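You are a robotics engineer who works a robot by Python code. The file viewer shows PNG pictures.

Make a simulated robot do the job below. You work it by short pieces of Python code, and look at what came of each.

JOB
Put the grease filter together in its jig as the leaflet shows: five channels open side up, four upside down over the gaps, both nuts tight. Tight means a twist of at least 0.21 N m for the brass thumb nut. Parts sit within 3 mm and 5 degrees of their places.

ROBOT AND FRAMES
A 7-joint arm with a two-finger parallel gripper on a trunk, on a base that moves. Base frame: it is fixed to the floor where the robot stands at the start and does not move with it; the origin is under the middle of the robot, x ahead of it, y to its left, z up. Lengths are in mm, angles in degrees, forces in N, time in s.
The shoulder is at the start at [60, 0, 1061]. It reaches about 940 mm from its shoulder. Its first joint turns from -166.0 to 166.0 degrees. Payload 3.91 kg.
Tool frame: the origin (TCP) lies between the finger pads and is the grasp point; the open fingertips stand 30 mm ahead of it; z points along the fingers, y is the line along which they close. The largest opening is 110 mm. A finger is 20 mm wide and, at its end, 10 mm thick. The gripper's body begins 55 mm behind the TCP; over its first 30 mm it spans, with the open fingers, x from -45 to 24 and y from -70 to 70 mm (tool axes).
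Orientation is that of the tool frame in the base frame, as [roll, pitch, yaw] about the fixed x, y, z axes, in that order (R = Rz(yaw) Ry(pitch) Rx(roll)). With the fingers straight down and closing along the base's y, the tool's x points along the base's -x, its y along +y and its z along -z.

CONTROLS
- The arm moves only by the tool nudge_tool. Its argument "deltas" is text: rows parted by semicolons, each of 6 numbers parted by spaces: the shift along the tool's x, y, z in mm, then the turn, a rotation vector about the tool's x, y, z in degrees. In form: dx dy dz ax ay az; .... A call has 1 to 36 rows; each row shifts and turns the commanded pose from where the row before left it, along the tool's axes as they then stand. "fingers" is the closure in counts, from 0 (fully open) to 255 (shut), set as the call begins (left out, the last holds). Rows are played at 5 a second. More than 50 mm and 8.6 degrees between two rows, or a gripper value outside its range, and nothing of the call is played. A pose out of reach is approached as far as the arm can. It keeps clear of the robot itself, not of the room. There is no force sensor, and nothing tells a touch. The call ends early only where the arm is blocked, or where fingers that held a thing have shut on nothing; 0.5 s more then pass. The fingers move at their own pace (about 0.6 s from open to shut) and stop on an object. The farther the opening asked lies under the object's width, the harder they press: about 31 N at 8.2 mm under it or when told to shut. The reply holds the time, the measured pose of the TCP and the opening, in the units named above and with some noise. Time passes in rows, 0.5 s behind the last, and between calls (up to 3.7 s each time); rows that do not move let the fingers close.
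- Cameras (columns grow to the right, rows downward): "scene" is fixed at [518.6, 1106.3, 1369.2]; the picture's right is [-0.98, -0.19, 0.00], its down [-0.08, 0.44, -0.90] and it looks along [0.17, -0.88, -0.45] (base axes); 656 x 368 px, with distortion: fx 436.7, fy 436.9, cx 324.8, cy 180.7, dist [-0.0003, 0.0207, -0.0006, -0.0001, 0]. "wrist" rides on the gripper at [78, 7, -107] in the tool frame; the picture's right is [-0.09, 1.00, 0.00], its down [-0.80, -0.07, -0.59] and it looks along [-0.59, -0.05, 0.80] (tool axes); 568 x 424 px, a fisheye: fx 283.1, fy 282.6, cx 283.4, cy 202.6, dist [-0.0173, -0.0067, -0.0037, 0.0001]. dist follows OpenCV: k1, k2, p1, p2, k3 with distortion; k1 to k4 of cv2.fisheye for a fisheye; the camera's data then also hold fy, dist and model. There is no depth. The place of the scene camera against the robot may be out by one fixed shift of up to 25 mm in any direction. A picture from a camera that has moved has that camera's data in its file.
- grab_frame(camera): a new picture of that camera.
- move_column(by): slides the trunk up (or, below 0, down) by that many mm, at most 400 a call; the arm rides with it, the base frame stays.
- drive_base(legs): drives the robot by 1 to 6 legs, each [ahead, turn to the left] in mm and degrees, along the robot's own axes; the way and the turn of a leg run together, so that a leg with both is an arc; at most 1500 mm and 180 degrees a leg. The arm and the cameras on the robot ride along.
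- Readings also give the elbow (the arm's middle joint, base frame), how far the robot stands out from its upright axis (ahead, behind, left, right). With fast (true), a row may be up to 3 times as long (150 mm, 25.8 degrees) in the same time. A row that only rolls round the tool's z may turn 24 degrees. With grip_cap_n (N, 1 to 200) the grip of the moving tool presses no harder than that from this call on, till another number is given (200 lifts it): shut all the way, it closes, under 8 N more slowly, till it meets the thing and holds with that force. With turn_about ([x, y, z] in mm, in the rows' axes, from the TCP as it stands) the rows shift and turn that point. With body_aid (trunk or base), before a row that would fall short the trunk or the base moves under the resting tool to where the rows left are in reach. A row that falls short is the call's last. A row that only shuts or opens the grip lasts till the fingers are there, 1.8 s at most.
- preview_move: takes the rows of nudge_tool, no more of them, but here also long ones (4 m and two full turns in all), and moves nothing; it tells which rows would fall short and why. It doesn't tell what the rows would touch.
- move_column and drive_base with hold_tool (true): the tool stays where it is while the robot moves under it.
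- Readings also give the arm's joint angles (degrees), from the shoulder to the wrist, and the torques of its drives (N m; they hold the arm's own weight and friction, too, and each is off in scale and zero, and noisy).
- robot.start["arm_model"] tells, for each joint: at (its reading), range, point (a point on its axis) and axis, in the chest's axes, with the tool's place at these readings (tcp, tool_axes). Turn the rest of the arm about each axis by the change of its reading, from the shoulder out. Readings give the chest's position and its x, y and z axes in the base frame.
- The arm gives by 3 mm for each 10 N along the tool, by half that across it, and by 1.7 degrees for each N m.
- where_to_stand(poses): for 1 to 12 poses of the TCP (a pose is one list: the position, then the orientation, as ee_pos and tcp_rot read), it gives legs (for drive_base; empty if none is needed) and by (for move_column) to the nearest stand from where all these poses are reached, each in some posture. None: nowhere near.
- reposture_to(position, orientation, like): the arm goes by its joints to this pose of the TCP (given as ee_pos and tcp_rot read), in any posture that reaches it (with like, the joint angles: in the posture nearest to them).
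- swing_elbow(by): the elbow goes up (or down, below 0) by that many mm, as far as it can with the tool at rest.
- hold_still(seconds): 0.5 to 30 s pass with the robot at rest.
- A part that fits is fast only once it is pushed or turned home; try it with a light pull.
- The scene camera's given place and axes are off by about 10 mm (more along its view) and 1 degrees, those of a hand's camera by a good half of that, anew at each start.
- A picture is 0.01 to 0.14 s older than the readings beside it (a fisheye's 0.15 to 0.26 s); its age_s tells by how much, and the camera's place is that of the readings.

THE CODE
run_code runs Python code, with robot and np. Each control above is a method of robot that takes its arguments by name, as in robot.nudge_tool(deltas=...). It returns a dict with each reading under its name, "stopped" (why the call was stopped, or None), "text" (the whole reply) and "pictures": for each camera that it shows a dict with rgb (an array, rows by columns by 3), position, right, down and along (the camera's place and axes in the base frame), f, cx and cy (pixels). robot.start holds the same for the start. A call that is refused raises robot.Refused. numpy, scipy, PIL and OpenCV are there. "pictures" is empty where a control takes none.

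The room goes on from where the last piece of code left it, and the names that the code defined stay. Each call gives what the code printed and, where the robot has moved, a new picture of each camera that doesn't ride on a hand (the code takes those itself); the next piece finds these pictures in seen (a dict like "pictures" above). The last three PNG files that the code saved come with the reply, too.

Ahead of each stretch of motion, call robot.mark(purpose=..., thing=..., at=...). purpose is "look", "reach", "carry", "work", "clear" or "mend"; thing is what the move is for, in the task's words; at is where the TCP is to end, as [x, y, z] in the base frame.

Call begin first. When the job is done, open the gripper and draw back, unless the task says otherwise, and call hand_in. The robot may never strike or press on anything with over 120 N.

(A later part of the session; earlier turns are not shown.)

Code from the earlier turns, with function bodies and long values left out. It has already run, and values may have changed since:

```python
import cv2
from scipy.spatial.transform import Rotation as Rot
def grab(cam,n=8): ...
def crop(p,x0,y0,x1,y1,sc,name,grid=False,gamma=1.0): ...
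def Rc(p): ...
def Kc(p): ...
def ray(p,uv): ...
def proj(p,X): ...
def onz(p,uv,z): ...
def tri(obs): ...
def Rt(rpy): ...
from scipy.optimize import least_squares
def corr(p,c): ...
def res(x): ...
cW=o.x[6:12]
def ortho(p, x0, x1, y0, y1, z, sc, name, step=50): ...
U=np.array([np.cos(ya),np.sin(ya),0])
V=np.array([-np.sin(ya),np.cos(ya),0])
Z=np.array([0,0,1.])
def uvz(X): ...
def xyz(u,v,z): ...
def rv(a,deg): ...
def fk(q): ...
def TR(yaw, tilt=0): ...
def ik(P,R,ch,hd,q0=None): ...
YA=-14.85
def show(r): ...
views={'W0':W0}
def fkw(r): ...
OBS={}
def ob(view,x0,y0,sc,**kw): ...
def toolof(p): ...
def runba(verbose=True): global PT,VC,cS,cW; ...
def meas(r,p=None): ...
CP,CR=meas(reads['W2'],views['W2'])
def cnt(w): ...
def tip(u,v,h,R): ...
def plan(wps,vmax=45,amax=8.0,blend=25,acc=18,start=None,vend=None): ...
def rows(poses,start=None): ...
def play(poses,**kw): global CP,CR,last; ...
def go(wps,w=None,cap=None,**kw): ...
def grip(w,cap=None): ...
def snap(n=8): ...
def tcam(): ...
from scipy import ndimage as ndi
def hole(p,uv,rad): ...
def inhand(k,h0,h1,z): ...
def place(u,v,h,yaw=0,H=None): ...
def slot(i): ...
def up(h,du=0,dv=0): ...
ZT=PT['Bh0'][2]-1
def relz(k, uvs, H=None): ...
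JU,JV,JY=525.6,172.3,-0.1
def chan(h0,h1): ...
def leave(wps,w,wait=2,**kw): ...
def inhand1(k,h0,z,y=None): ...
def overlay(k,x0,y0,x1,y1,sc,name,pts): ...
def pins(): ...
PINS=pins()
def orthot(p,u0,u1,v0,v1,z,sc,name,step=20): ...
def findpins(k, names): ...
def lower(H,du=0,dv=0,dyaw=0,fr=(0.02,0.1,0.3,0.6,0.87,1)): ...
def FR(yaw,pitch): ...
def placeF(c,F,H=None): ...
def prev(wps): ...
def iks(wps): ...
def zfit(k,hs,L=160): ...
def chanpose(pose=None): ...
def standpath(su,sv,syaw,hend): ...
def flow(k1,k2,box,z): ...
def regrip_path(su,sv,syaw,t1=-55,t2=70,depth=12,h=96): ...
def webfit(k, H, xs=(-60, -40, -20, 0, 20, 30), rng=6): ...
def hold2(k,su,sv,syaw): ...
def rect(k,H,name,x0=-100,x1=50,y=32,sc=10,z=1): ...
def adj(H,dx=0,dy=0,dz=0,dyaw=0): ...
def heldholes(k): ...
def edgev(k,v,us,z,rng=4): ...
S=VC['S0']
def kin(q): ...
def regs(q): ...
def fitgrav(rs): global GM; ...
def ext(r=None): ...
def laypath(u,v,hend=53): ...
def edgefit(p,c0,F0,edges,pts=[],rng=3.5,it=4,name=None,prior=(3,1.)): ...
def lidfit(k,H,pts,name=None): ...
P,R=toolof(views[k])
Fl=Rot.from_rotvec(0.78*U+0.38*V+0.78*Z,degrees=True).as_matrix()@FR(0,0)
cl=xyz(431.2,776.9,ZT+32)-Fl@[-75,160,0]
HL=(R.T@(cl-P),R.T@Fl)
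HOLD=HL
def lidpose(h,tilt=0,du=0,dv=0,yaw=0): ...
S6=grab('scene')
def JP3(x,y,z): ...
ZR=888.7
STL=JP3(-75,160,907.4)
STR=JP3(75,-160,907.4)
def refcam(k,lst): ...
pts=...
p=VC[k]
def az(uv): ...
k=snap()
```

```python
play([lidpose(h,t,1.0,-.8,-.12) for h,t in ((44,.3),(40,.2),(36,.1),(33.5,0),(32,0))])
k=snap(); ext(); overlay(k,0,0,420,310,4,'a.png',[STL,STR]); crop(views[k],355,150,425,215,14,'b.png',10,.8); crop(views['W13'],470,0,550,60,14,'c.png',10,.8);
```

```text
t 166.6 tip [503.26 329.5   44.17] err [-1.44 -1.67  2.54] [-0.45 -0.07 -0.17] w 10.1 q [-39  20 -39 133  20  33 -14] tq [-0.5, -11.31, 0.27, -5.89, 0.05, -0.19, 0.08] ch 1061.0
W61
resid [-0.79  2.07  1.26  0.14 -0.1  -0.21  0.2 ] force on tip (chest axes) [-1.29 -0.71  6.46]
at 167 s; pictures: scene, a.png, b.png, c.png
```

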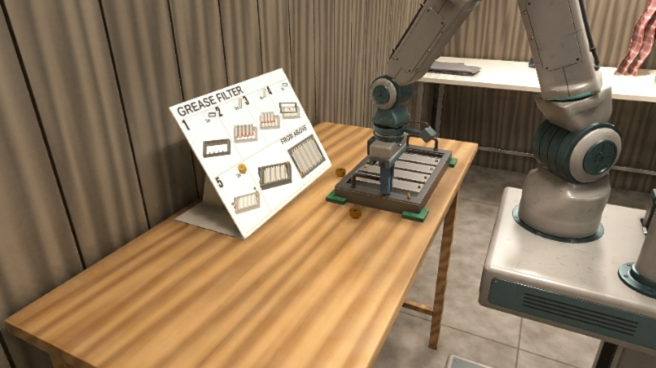

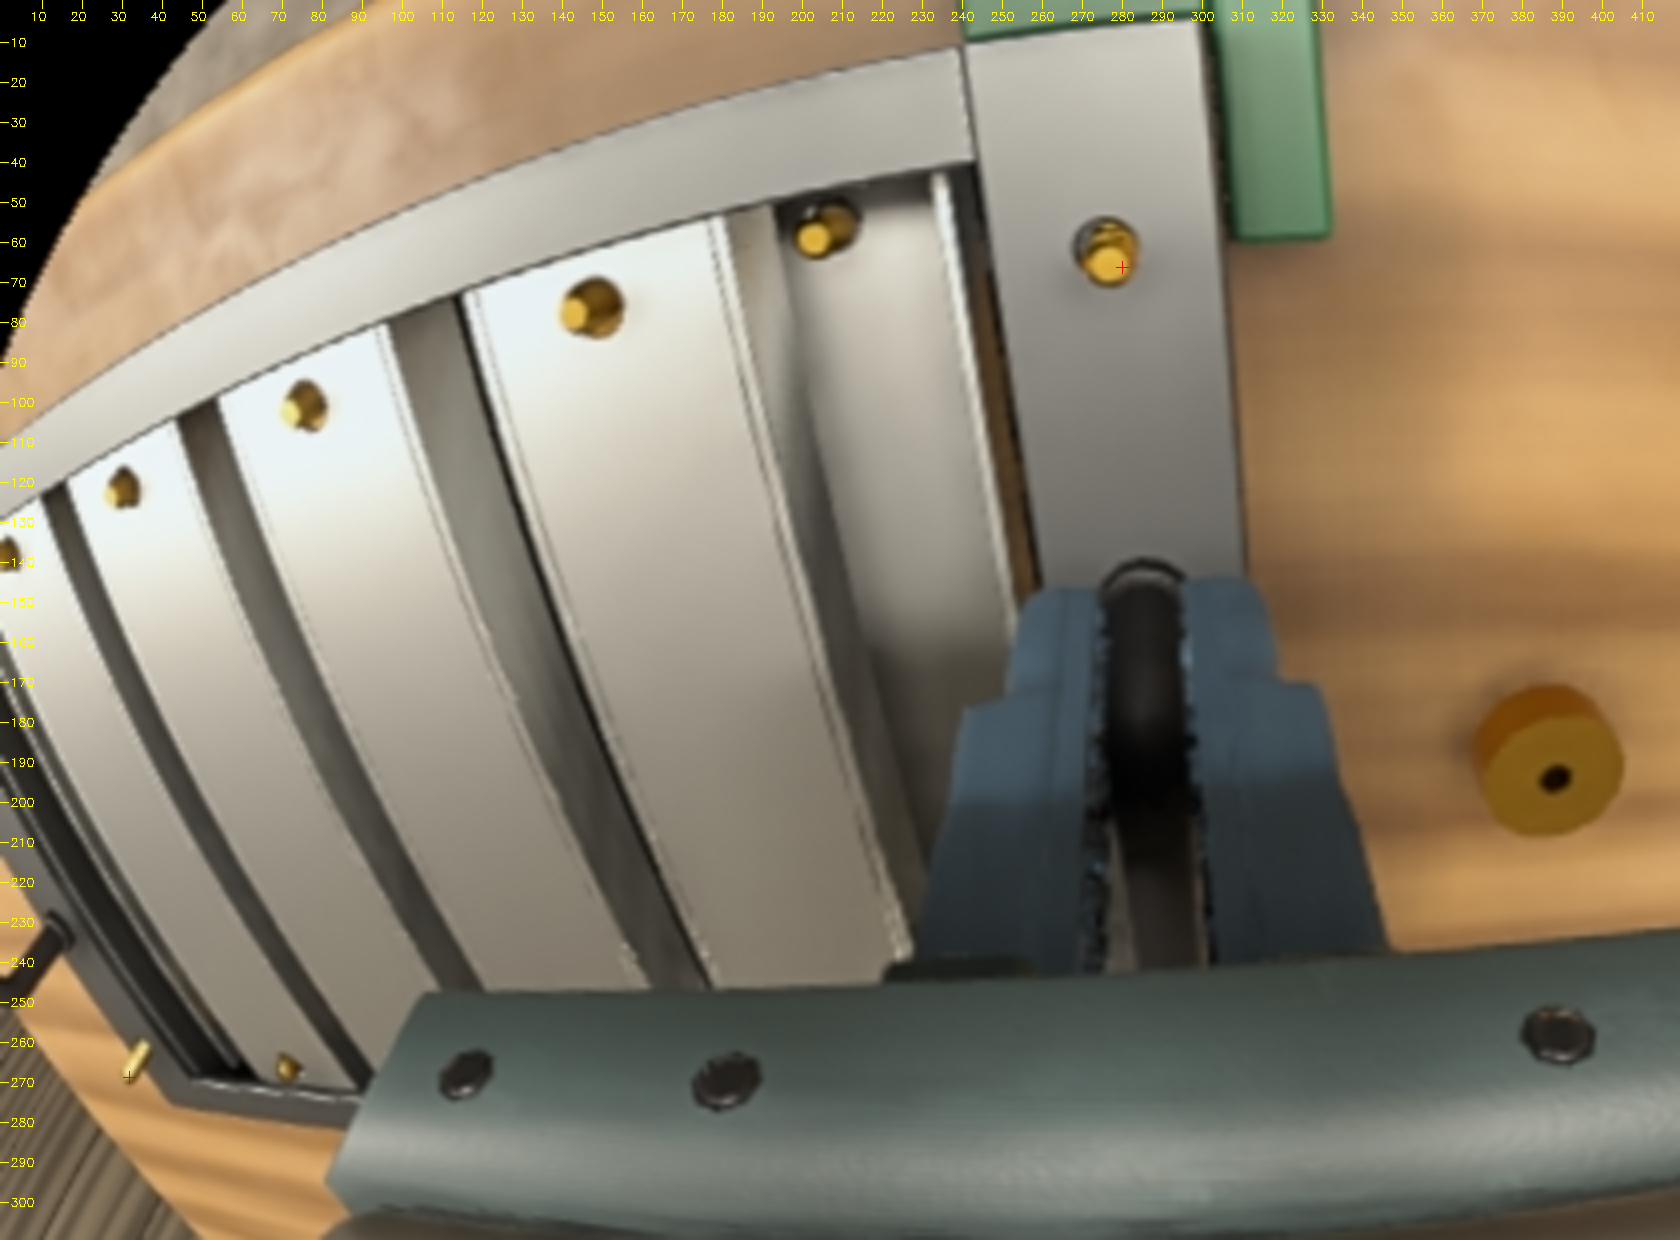

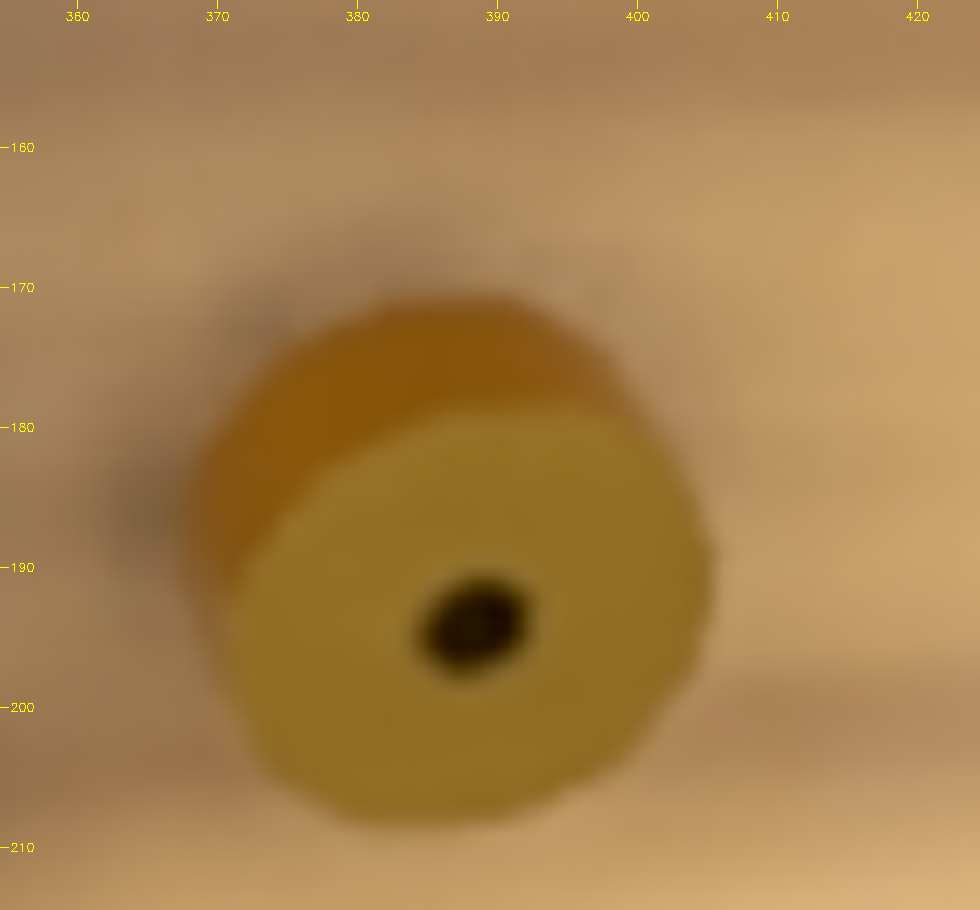

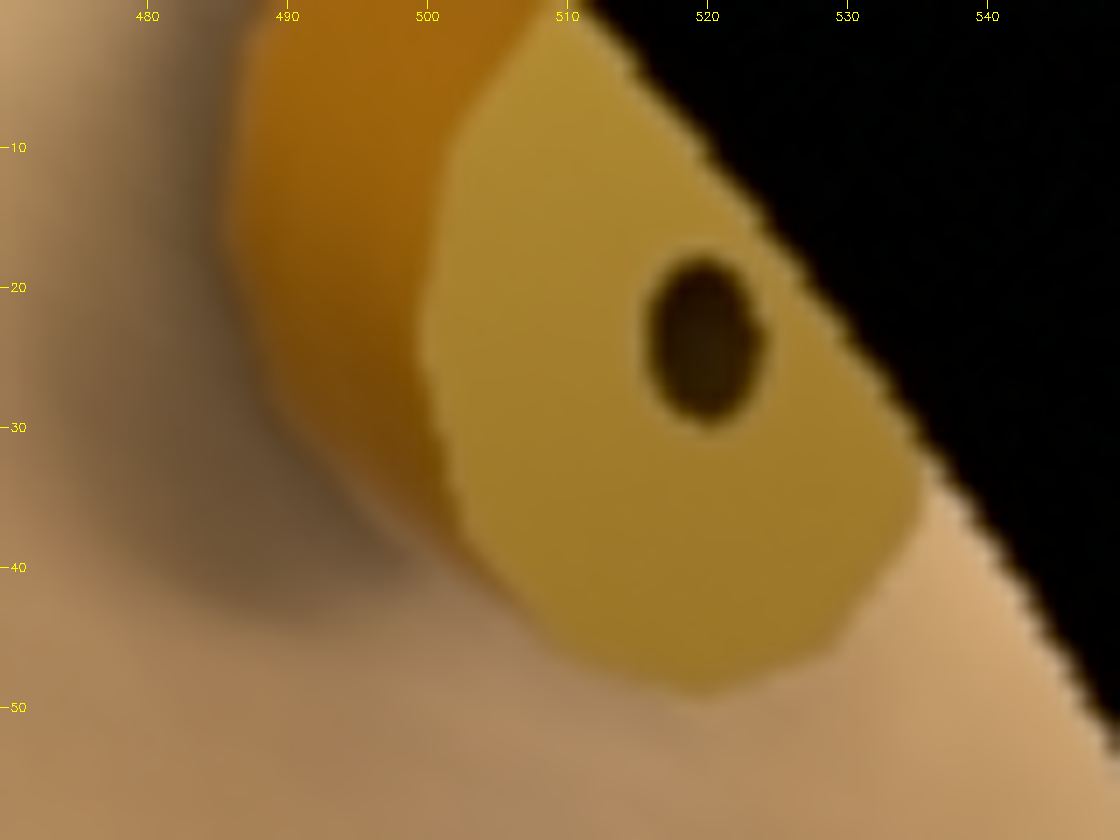

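```python
def nutfit(p,uv,z,name):
    c=onz(p,uv,z)[0]; cu=uvz(c); orthot(p,cu[0]-22,cu[0]+22,cu[1]-22,cu[1]+22,z,16,name,10)
    th=np.arange(0,360,3.); rs=np.arange(11,17,.05); R_=[];W_=[]
    for t in th:
        q=proj(p,c+rs[:,None]*xyz(np.cos(np.radians(t)),np.sin(np.radians(t)),0)); pr=np.array([ndi.map_coordinates(p['rgb'][...,i],[q[:,1],q[:,0]],order=3,mode='nearest') for i in range(3)])
        g=np.linalg.norm(ndi.gaussian_filter1d(pr,5,axis=1,order=1,mode='nearest'),axis=0); R_.append(rs[g.argmax()])
    R_=np.array(R_); t=np.radians(th); A=np.c_[t*0+1,np.cos(t),np.sin(t),np.cos(2*t),np.sin(2*t),np.cos(12*t),np.sin(12*t)]
    x=least_squares(lambda x:A@x-R_,np.r_[14,np.zeros(6)],loss='cauchy',f_scale=.15).x; v=np.degrees(np.arctan2(x[6],x[5]))/12; print('centre',cu,'fit',x,'flat normal at',(v+15+15)%30-15)
nutfit(VC['W61'],(388.4,194.3),ZT+16,'a.png'); nutfit(VC['W53'],(475.2,186.7),ZT+16,'b.png'); nutfit(VC['W13'],(519.8,23.8),ZT+16,'c.png')
print(uvz(tri([(VC['W59'],(377.6,179.7)),(VC['W53'],(475.2,186.7)),(VC['W5'],OBS['nut1']['W5']),(S,OBS['nut1']['S0'])])[0])-[0,0,ZT])
```

```text
centre [551.52 400.67 874.18] fit [13.77 -0.05  0.05 -0.08  0.02 -0.13  0.08] flat normal at -2.7309968115625125
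centre [550.63 400.12 874.18] fit [13.65 -0.13 -0.19 -0.03  0.01 -0.09  0.06] flat normal at -2.916701121130835
centre [672.36 214.22 874.18] fit [13.5   0.72 -0.13 -0.31  0.13 -0.22  0.  ] flat normal at -0.05035517705101
[551.14 401.13  15.65]
at 167 s; pictures: a.png, b.png, c.png
```

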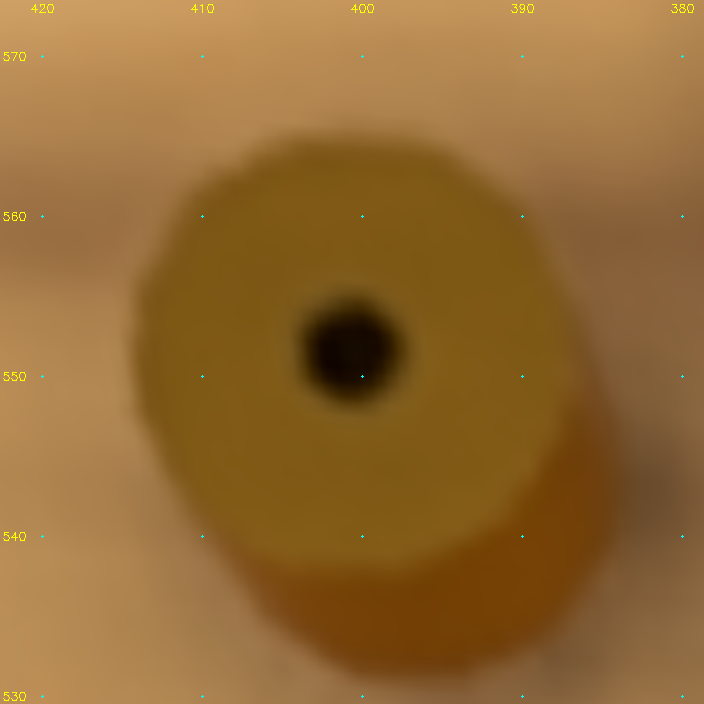

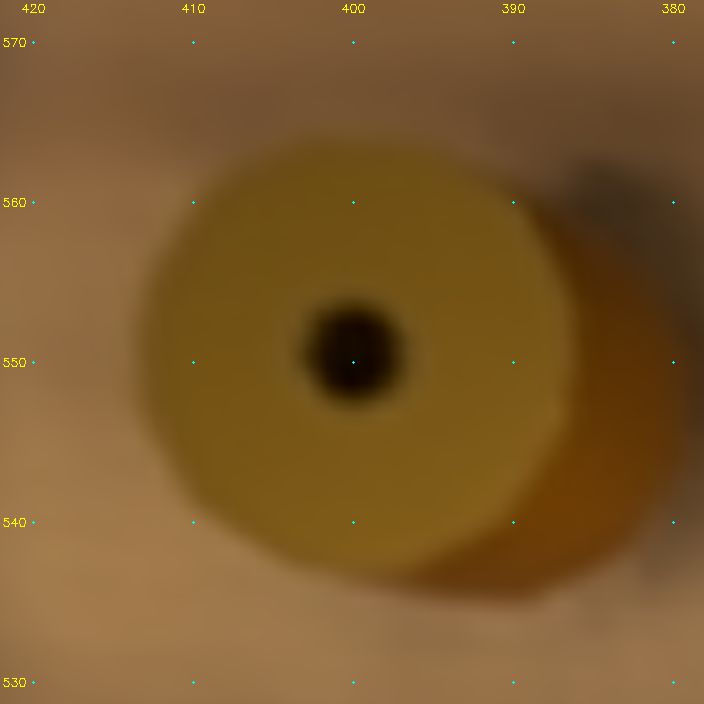

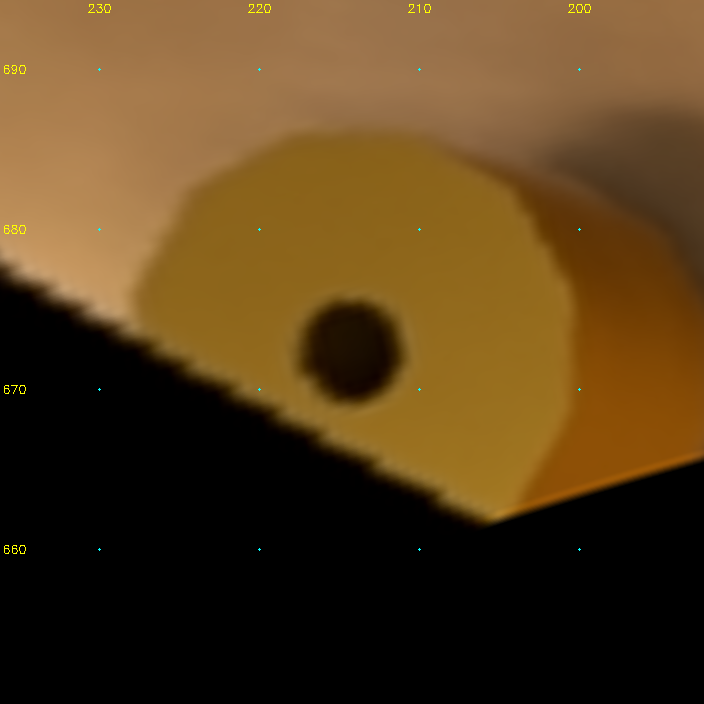

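```python
R=TR(YA-3,0); g=np.array([551.3,400.3])
robot.mark(purpose='clear',thing='lid (top frame)',at=list(up(45)[0]))
grip(38)
robot.mark(purpose='reach',thing='first brass thumb nut',at=list(tip(*g,5,R)[0]))
go([up(50),tip(*g,92,R),tip(*g,26,R)],blend=16,vend=10); k=snap(); overlay(k,0,0,568,300,3,'a.png',[STL,STR,xyz(551.3,401,ZT+16)]); crop(grab('scene'),320,110,470,230,7,'c.png',10);
```

```text
t 167.3 tip [502.7  330.51  41.32] err [-1.87 -0.93 -0.3 ] [ 0.09  0.18 -0.07] w 37.9 q [-38  20 -38 133  21  33 -15] tq [-0.4, -12.38, -0.93, -6.25, 0.07, -0.03, 0.07] ch 1060.9
t 169.3 tip [550.12 399.48  26.25] err [-1.1  -0.72  0.25] [-0.2   0.14 -0.09] w 37.9 q [-42  28 -34 123  26  36  -8] tq [0.75, -15.57, -1.5, -6.08, 0.23, 0.01, 0.03] ch 1060.6
W62
at 169 s; pictures: scene, a.png, c.png
```

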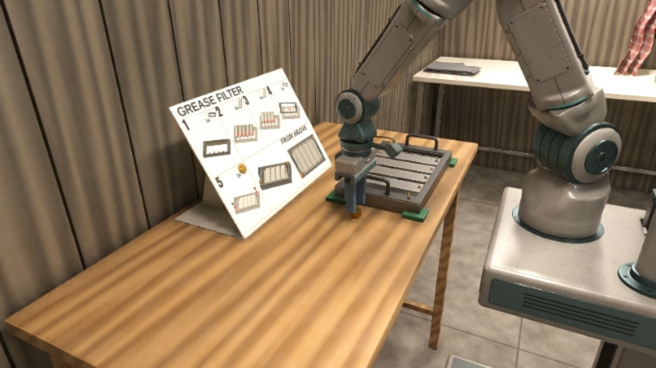

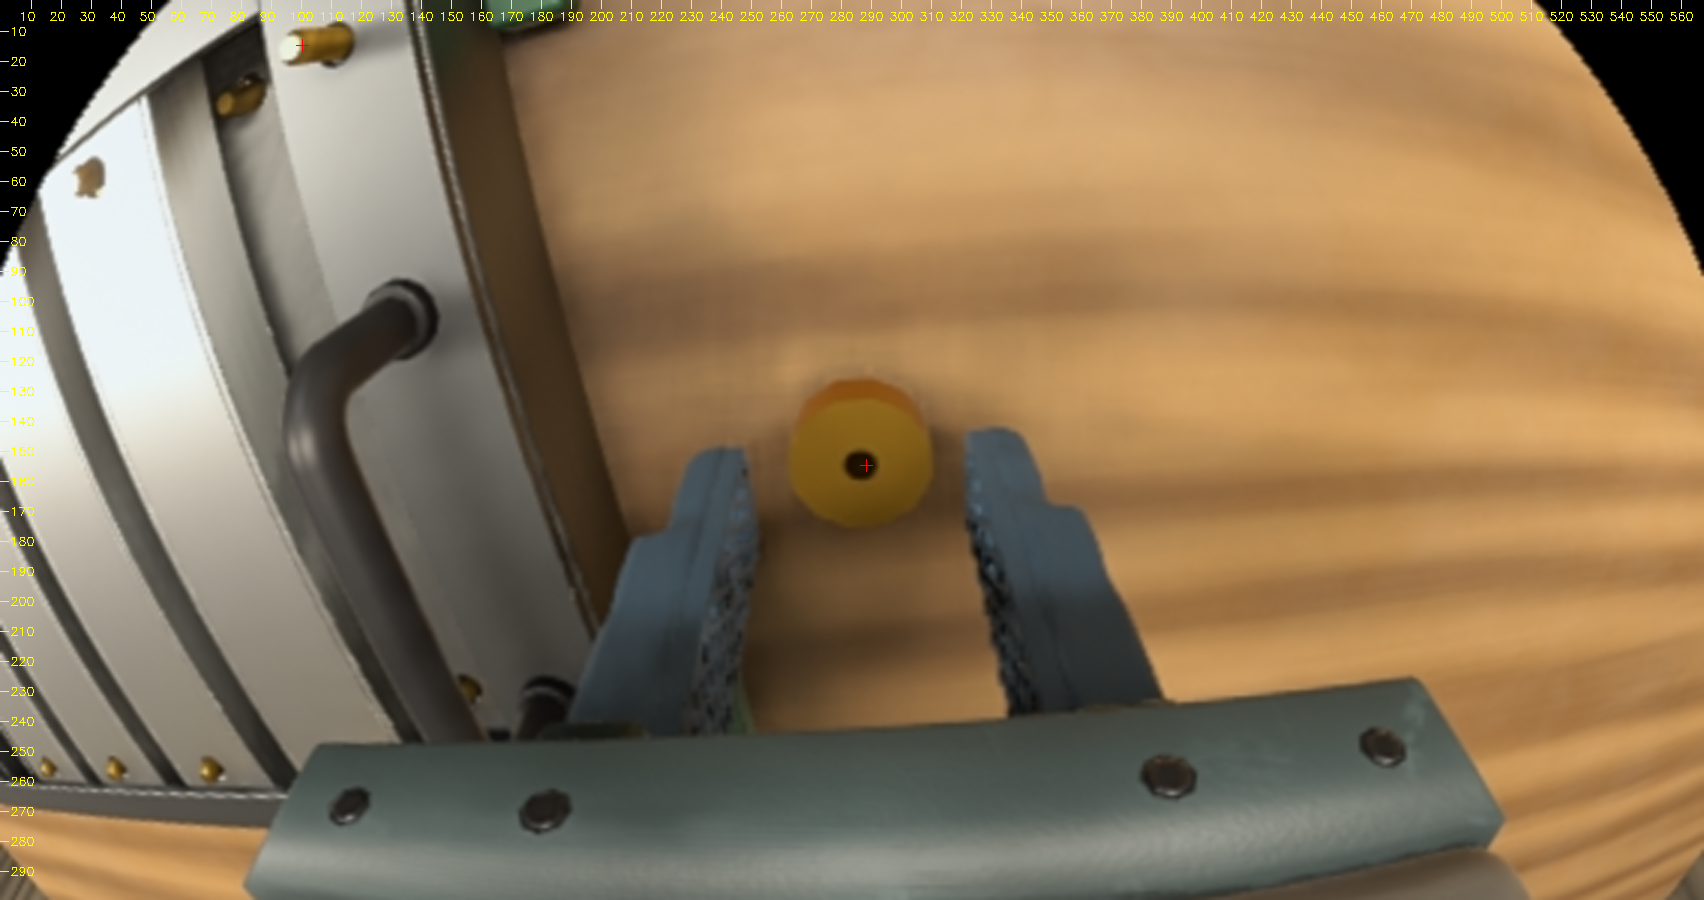

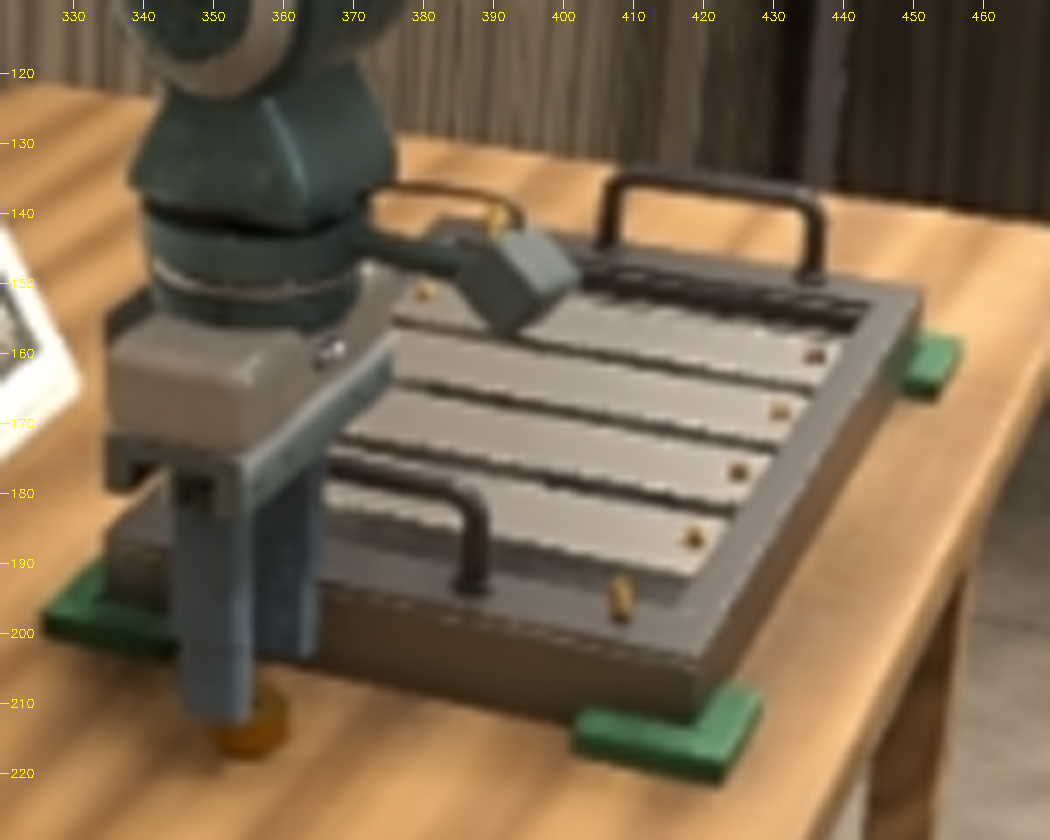

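```python
def darkspot(p,uv,rad=9):
    u,v=int(round(uv[0])),int(round(uv[1])); a=p['rgb'][v-rad:v+rad+1,u-rad:u+rad+1,:2].mean(2); a=cv2.resize(a,None,fx=4,fy=4,interpolation=cv2.INTER_CUBIC)
    m=a<(a.min()+np.percentile(a,80))/2; l,_=ndi.label(m); m=l==l[np.unravel_index(a.argmin(),a.shape)]; yy,xx=np.nonzero(m); return np.array([u-rad+(xx.mean()+.5)/4-.5,v-rad+(yy.mean()+.5)/4-.5])
go([tip(552.2,400.7,4,R)],acc=8,vend=6); grip(0); k=snap(); ext()
h=darkspot(VC[k],proj(VC[k],xyz(551.3,400,ZT+16))[0]); P,Rm=toolof(views[k]); NT=Rm.T@(onz(VC[k],h,ZT+16)[0]-P); print(h,NT); nutfit(VC[k],h,ZT+16,'b.png'); crop(views[k],220,110,350,220,9,'a.png',10);
```

```text
t 170.6 tip [551.46 399.67   3.82] err [-0.69 -0.92 -0.18] [-0.22  0.1  -0.17] w 37.9 q [-40  31 -33 123  30  34 -11] tq [-0.14, -16.81, -1.65, -5.46, 0.11, 0.05, 0.07] ch 1060.7
t 171.1 tip [552.2  399.35   3.76] err [ 0.06 -1.24 -0.24] [-0.22  0.1  -0.17] w 27.0 q [-40  31 -33 123  30  34 -11] tq [0.38, -16.64, -1.2, -5.83, 0.15, -0.01, 0.05] ch 1060.7
W63
resid [ 0.09 -0.05  0.58 -0.05 -0.01 -0.04  0.  ] force on tip (chest axes) [-0.19 -0.31  0.54]
[285.93 172.79] [ 0.04 -0.1  17.87]
centre [552.38 399.24 874.18] fit [13.83 -0.18  0.05 -0.01 -0.08 -0.12 -0.02] flat normal at 0.7597752798044954
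at 171 s; pictures: scene, b.png, a.png
```

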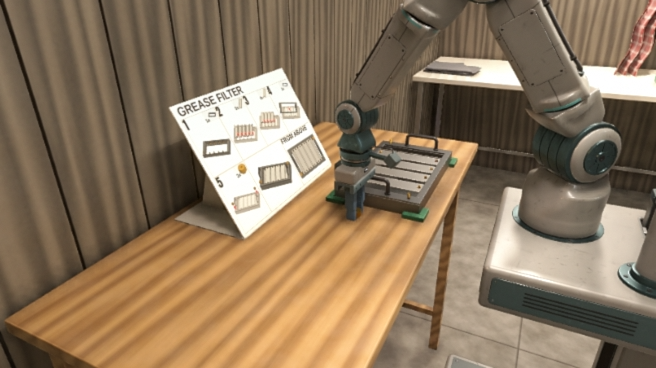

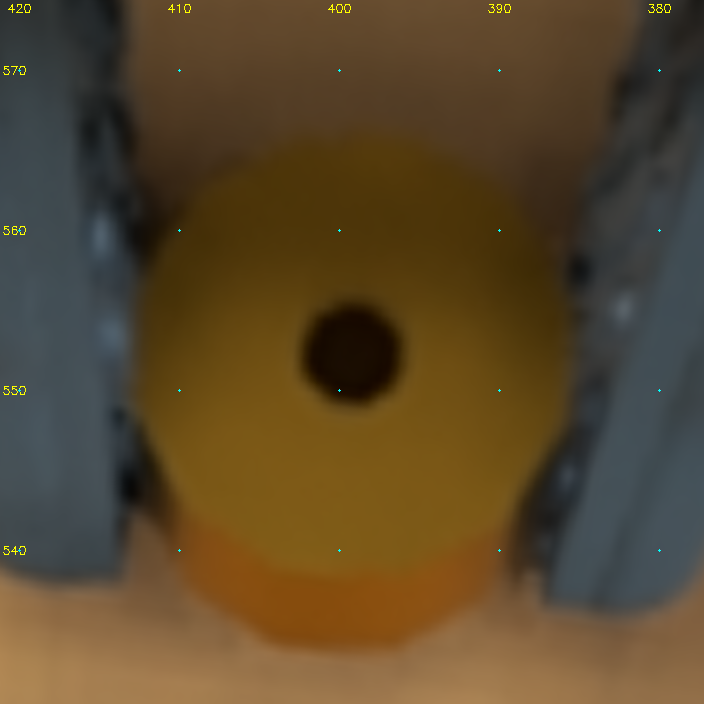

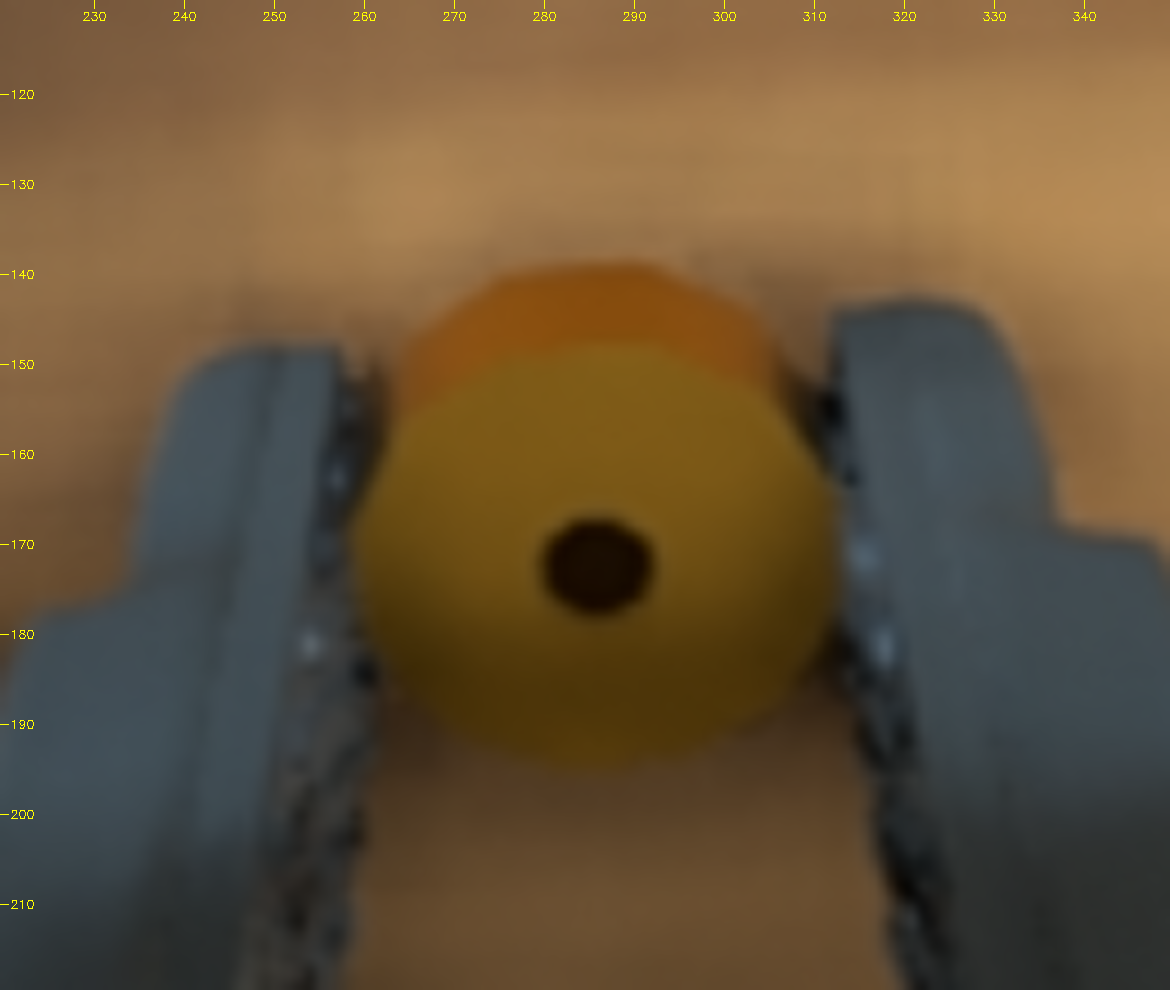

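```python
s=uvz(STL); yaw=137.
wps=[tip(548,400.7,40,TR(YA+15)),tip(468,392,68,TR(YA+85)),tip(s[0]+.5,s[1]-.3,66,TR(YA+yaw))]
t=robot.preview_move(deltas=rows(wps+[tip(s[0],s[1],37,TR(YA+yaw))]))['text']; print(t); assert 'every row' in t
robot.mark(purpose='carry',thing='first brass thumb nut',at=list(tip(s[0],s[1],53,CR)[0]))
try: go(wps,blend=14,amax=18,vmax=36,acc=12,vend=8)
except robot.Refused as e: print(e); go(wps,blend=14,vend=8)
k=snap(); ext(); overlay(k,0,0,568,260,3,'a.png',[STL,JP3(-75,160,ZR+2.4),JP3(-104,174,ZR+2.4)]+list(PINS.values())); overlay(k,220,80,350,200,9,'b.png',[STL,JP3(-75,160,ZR+2.4)]); print(last['text'])
```

```text
every row is in reach
row 2 steps farther than a row can; nothing moved
t 176.6 tip [449.82 331.1   66.06] err [-1.58 -1.05  0.06] [ 0.04 -0.04 -0.41] w 27.0 q [ -17    7  -14  141    3   32 -135] tq [0.43, -9.79, 0.57, -6.46, 0.2, -0.05, -0.02] ch 1060.7
W64
resid [ 0.14  2.35 -0.21  0.34  0.04 -0.01 -0.08] force on tip (chest axes) [-0.45  0.08  5.49]
clock: 176.6
ee_pos: [519.3, 205.2, 954.3]
tcp_rot: [180.0, 0.1, -58.2]
width: 27.0
joint angles: [-17.3, 6.6, -13.5, 141.1, 2.9, 32.4, -134.7]
joint torques: [0.43, -9.79, 0.57, -6.46, 0.2, -0.05, -0.02]
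elbow: [303.0, 252.1, 1437.2]
joints allow a turn about the tool's z of: [360.0, -40.0]
trunk travel left (down, up): [-506.0, 104.0]
robot x, y, heading: [164.8, 274.8, -14.7]
stands out: [435.0, 259.0, 258.0, 258.0]
chest position: [166.0, 271.9, 1060.7]
chest axes: [[0.9684, -0.2495, 0.0], [0.2495, 0.9684, -0.0002], [0.0001, 0.0001, 1.0]]
at 177 s; pictures: scene, a.png, b.png
```

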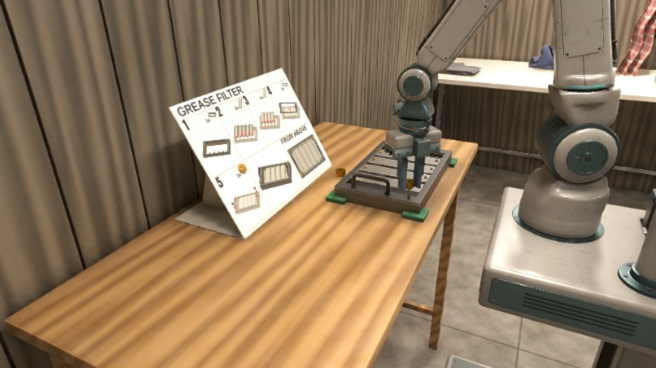

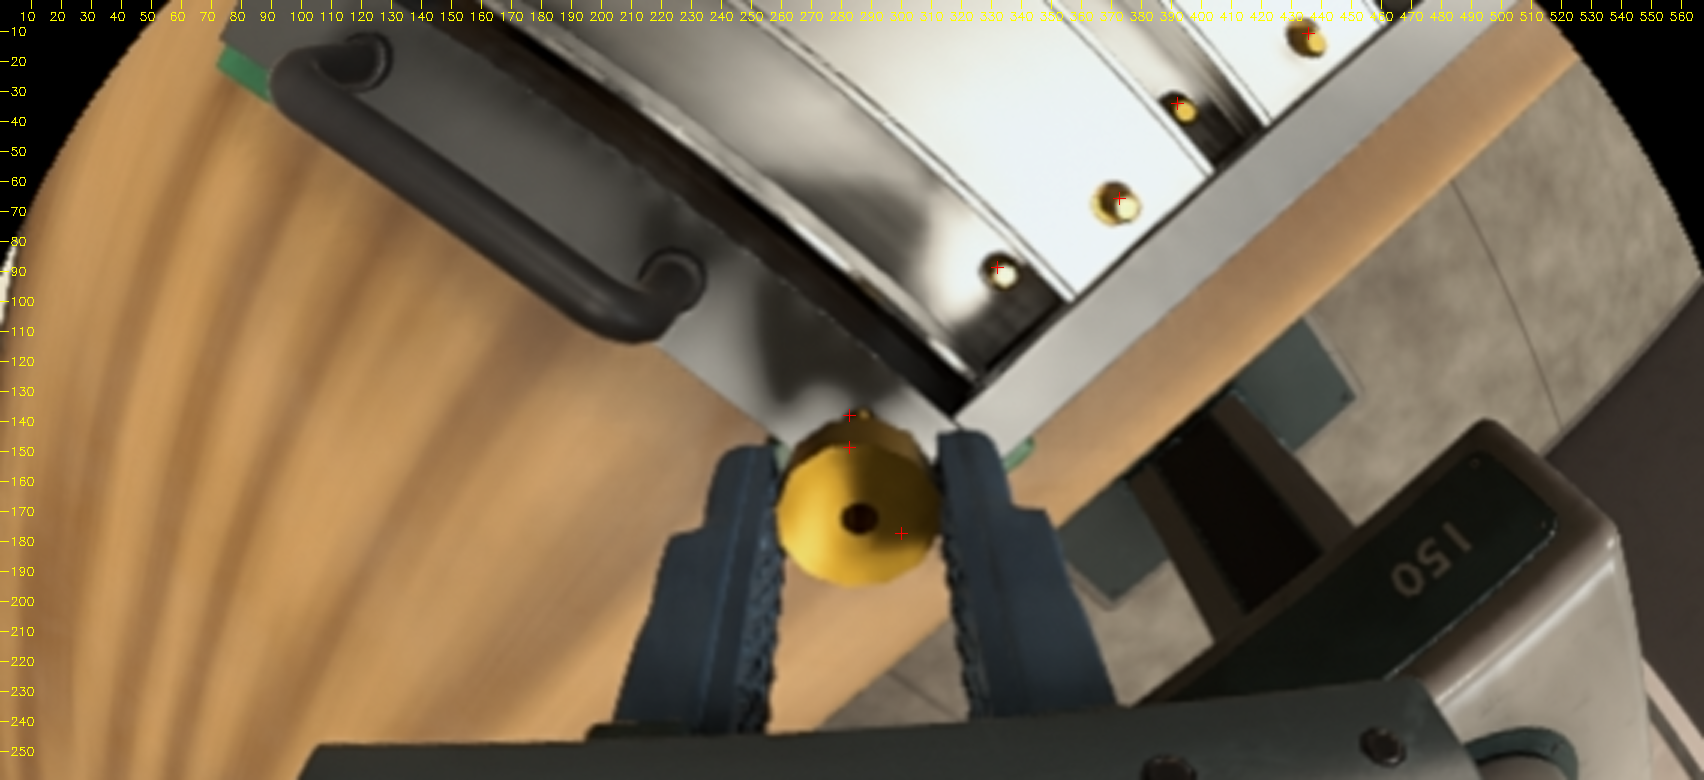

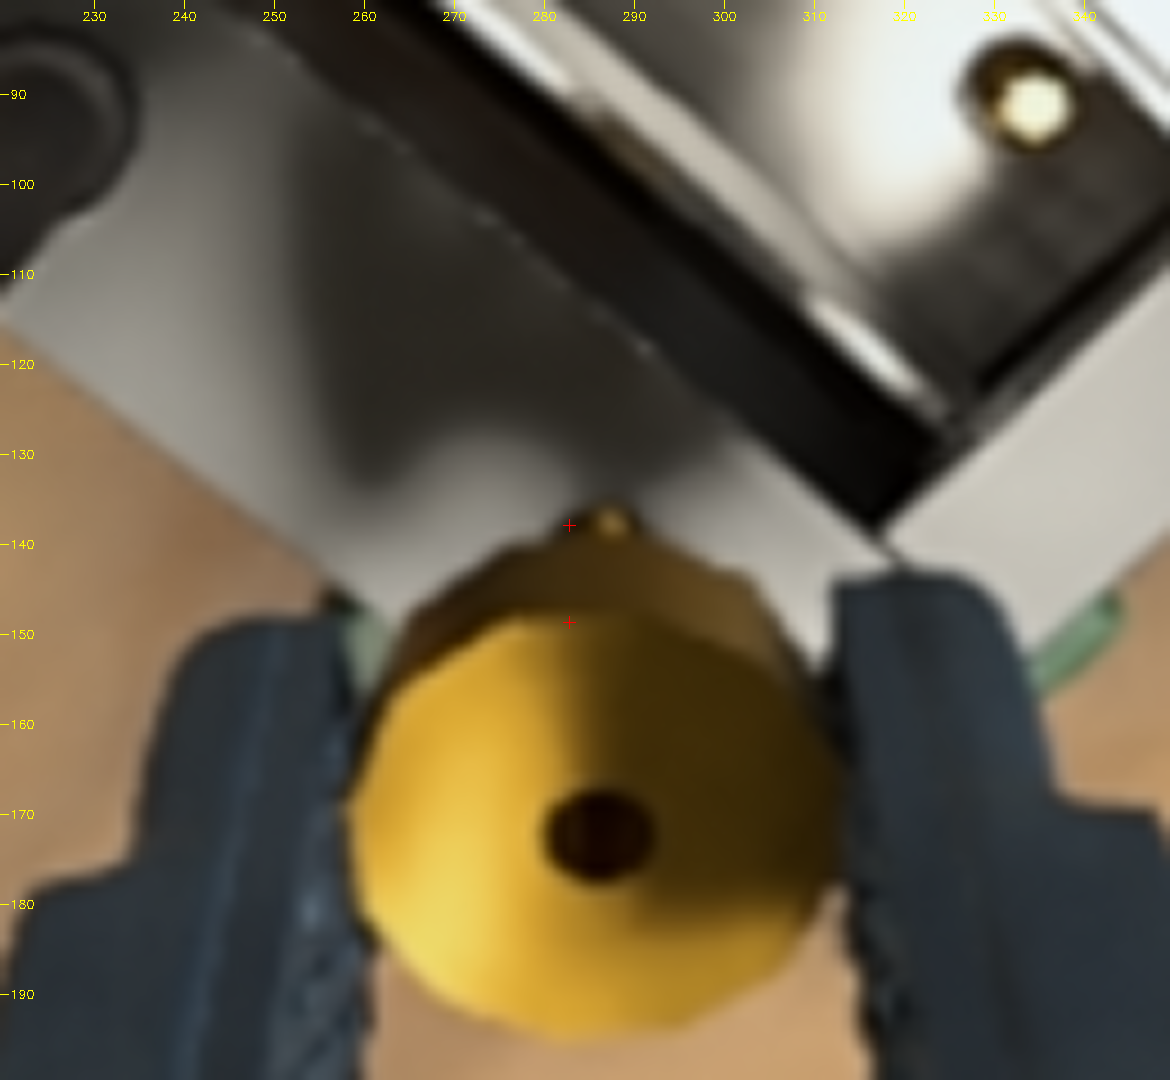

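```python
k=snap()
print(k, toolof(views[k]))
import inspect
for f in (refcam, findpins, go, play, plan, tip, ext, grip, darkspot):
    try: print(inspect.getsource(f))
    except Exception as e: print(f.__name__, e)
from PIL import Image
Image.fromarray(views[k]['rgb']).resize((1136,848),Image.BICUBIC).save('w.png')
```

```text
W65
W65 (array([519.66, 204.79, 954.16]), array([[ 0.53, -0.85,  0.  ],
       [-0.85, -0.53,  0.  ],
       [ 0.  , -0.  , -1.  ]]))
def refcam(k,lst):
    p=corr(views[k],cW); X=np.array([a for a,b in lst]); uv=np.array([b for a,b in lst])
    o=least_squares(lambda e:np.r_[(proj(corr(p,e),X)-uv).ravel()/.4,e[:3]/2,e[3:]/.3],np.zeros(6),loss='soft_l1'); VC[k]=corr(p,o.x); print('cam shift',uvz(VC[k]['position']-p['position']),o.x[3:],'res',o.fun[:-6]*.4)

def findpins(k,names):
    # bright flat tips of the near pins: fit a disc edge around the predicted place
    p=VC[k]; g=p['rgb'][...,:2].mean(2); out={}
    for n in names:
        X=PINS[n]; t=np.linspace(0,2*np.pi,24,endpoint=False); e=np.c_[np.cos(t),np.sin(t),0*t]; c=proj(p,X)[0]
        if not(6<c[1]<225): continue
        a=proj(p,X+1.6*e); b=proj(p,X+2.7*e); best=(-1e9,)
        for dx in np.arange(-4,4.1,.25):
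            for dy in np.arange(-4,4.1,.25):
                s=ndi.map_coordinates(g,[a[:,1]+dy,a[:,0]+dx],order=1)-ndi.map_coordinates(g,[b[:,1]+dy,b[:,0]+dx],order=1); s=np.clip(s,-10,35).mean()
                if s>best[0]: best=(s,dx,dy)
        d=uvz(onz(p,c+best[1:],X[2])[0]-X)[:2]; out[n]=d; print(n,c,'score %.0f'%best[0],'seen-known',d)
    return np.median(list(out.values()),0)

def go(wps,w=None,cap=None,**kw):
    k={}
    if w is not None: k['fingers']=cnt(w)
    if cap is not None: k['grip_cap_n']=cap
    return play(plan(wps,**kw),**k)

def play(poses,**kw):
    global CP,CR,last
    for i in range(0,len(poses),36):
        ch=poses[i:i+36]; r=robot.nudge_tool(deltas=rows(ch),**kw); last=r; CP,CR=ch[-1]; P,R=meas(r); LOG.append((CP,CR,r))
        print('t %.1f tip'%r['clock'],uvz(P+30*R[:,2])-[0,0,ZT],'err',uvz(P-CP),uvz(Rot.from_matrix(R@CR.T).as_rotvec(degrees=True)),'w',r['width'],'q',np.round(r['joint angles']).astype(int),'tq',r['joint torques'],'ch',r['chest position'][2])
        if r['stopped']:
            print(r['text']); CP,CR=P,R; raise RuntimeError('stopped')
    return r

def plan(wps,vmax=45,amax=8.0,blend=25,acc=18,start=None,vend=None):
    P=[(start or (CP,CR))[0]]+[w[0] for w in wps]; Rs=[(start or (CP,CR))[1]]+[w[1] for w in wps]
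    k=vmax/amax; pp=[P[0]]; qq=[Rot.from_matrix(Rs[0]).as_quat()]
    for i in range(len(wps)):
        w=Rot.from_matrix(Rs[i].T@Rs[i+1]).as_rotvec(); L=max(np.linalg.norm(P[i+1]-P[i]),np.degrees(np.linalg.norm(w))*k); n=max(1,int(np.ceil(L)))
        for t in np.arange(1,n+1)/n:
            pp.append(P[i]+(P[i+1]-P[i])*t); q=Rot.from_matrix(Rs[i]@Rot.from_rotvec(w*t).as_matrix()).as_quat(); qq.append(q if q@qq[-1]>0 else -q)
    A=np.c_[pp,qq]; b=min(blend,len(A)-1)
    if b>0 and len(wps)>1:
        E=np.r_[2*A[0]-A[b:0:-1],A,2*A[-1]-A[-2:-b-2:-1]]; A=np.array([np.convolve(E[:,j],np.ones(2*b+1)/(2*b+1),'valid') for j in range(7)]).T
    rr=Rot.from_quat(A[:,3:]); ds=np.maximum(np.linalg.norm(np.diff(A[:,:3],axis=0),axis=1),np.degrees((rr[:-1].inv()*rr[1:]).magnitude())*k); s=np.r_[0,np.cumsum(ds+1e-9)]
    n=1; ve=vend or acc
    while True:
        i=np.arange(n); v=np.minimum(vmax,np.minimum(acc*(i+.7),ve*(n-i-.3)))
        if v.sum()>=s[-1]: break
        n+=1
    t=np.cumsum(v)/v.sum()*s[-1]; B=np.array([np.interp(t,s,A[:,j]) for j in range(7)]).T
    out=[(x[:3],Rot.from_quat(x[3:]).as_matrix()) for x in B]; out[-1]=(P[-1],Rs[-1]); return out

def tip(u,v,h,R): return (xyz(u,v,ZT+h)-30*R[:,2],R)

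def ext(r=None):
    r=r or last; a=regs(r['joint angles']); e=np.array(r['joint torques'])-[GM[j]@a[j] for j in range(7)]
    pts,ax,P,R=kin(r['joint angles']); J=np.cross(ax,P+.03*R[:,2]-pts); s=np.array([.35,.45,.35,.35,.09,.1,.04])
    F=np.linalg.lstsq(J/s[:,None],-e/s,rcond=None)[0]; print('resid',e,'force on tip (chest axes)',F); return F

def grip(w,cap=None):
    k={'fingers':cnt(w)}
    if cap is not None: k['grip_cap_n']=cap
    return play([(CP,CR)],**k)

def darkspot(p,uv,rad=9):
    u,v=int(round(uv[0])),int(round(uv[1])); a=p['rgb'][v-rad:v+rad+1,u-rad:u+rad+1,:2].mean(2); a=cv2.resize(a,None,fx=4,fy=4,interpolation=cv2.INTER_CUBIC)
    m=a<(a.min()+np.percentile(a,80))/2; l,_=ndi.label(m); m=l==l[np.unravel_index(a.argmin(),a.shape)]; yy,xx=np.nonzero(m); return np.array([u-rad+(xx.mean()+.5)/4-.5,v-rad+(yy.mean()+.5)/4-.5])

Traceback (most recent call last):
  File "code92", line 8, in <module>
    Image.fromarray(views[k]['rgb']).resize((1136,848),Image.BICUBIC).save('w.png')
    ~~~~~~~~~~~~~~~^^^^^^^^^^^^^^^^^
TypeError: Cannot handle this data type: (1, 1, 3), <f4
at 177 s; pictures: none, as the robot has not moved
```

```python
Image.fromarray(np.clip(views[k]['rgb'],0,255).astype(np.uint8)).resize((1136,848),Image.BICUBIC).save('w.png')
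d=findpins(k,['pN4','qN3','pN3','qN2']); print(d)
crop(views[k],220,60,400,240,5,'c.png')
```

```text
pN4 [332.1   88.52] score 35 seen-known [-2.02  0.78]
qN3 [372.54  65.76] score 34 seen-known [-2.21  0.11]
pN3 [392.08  33.89] score 35 seen-known [-1.86  0.26]
qN2 [435.82  10.7 ] score 27 seen-known [-1.97  0.64]
[-2.    0.45]
at 177 s; pictures: w.png, c.png
```

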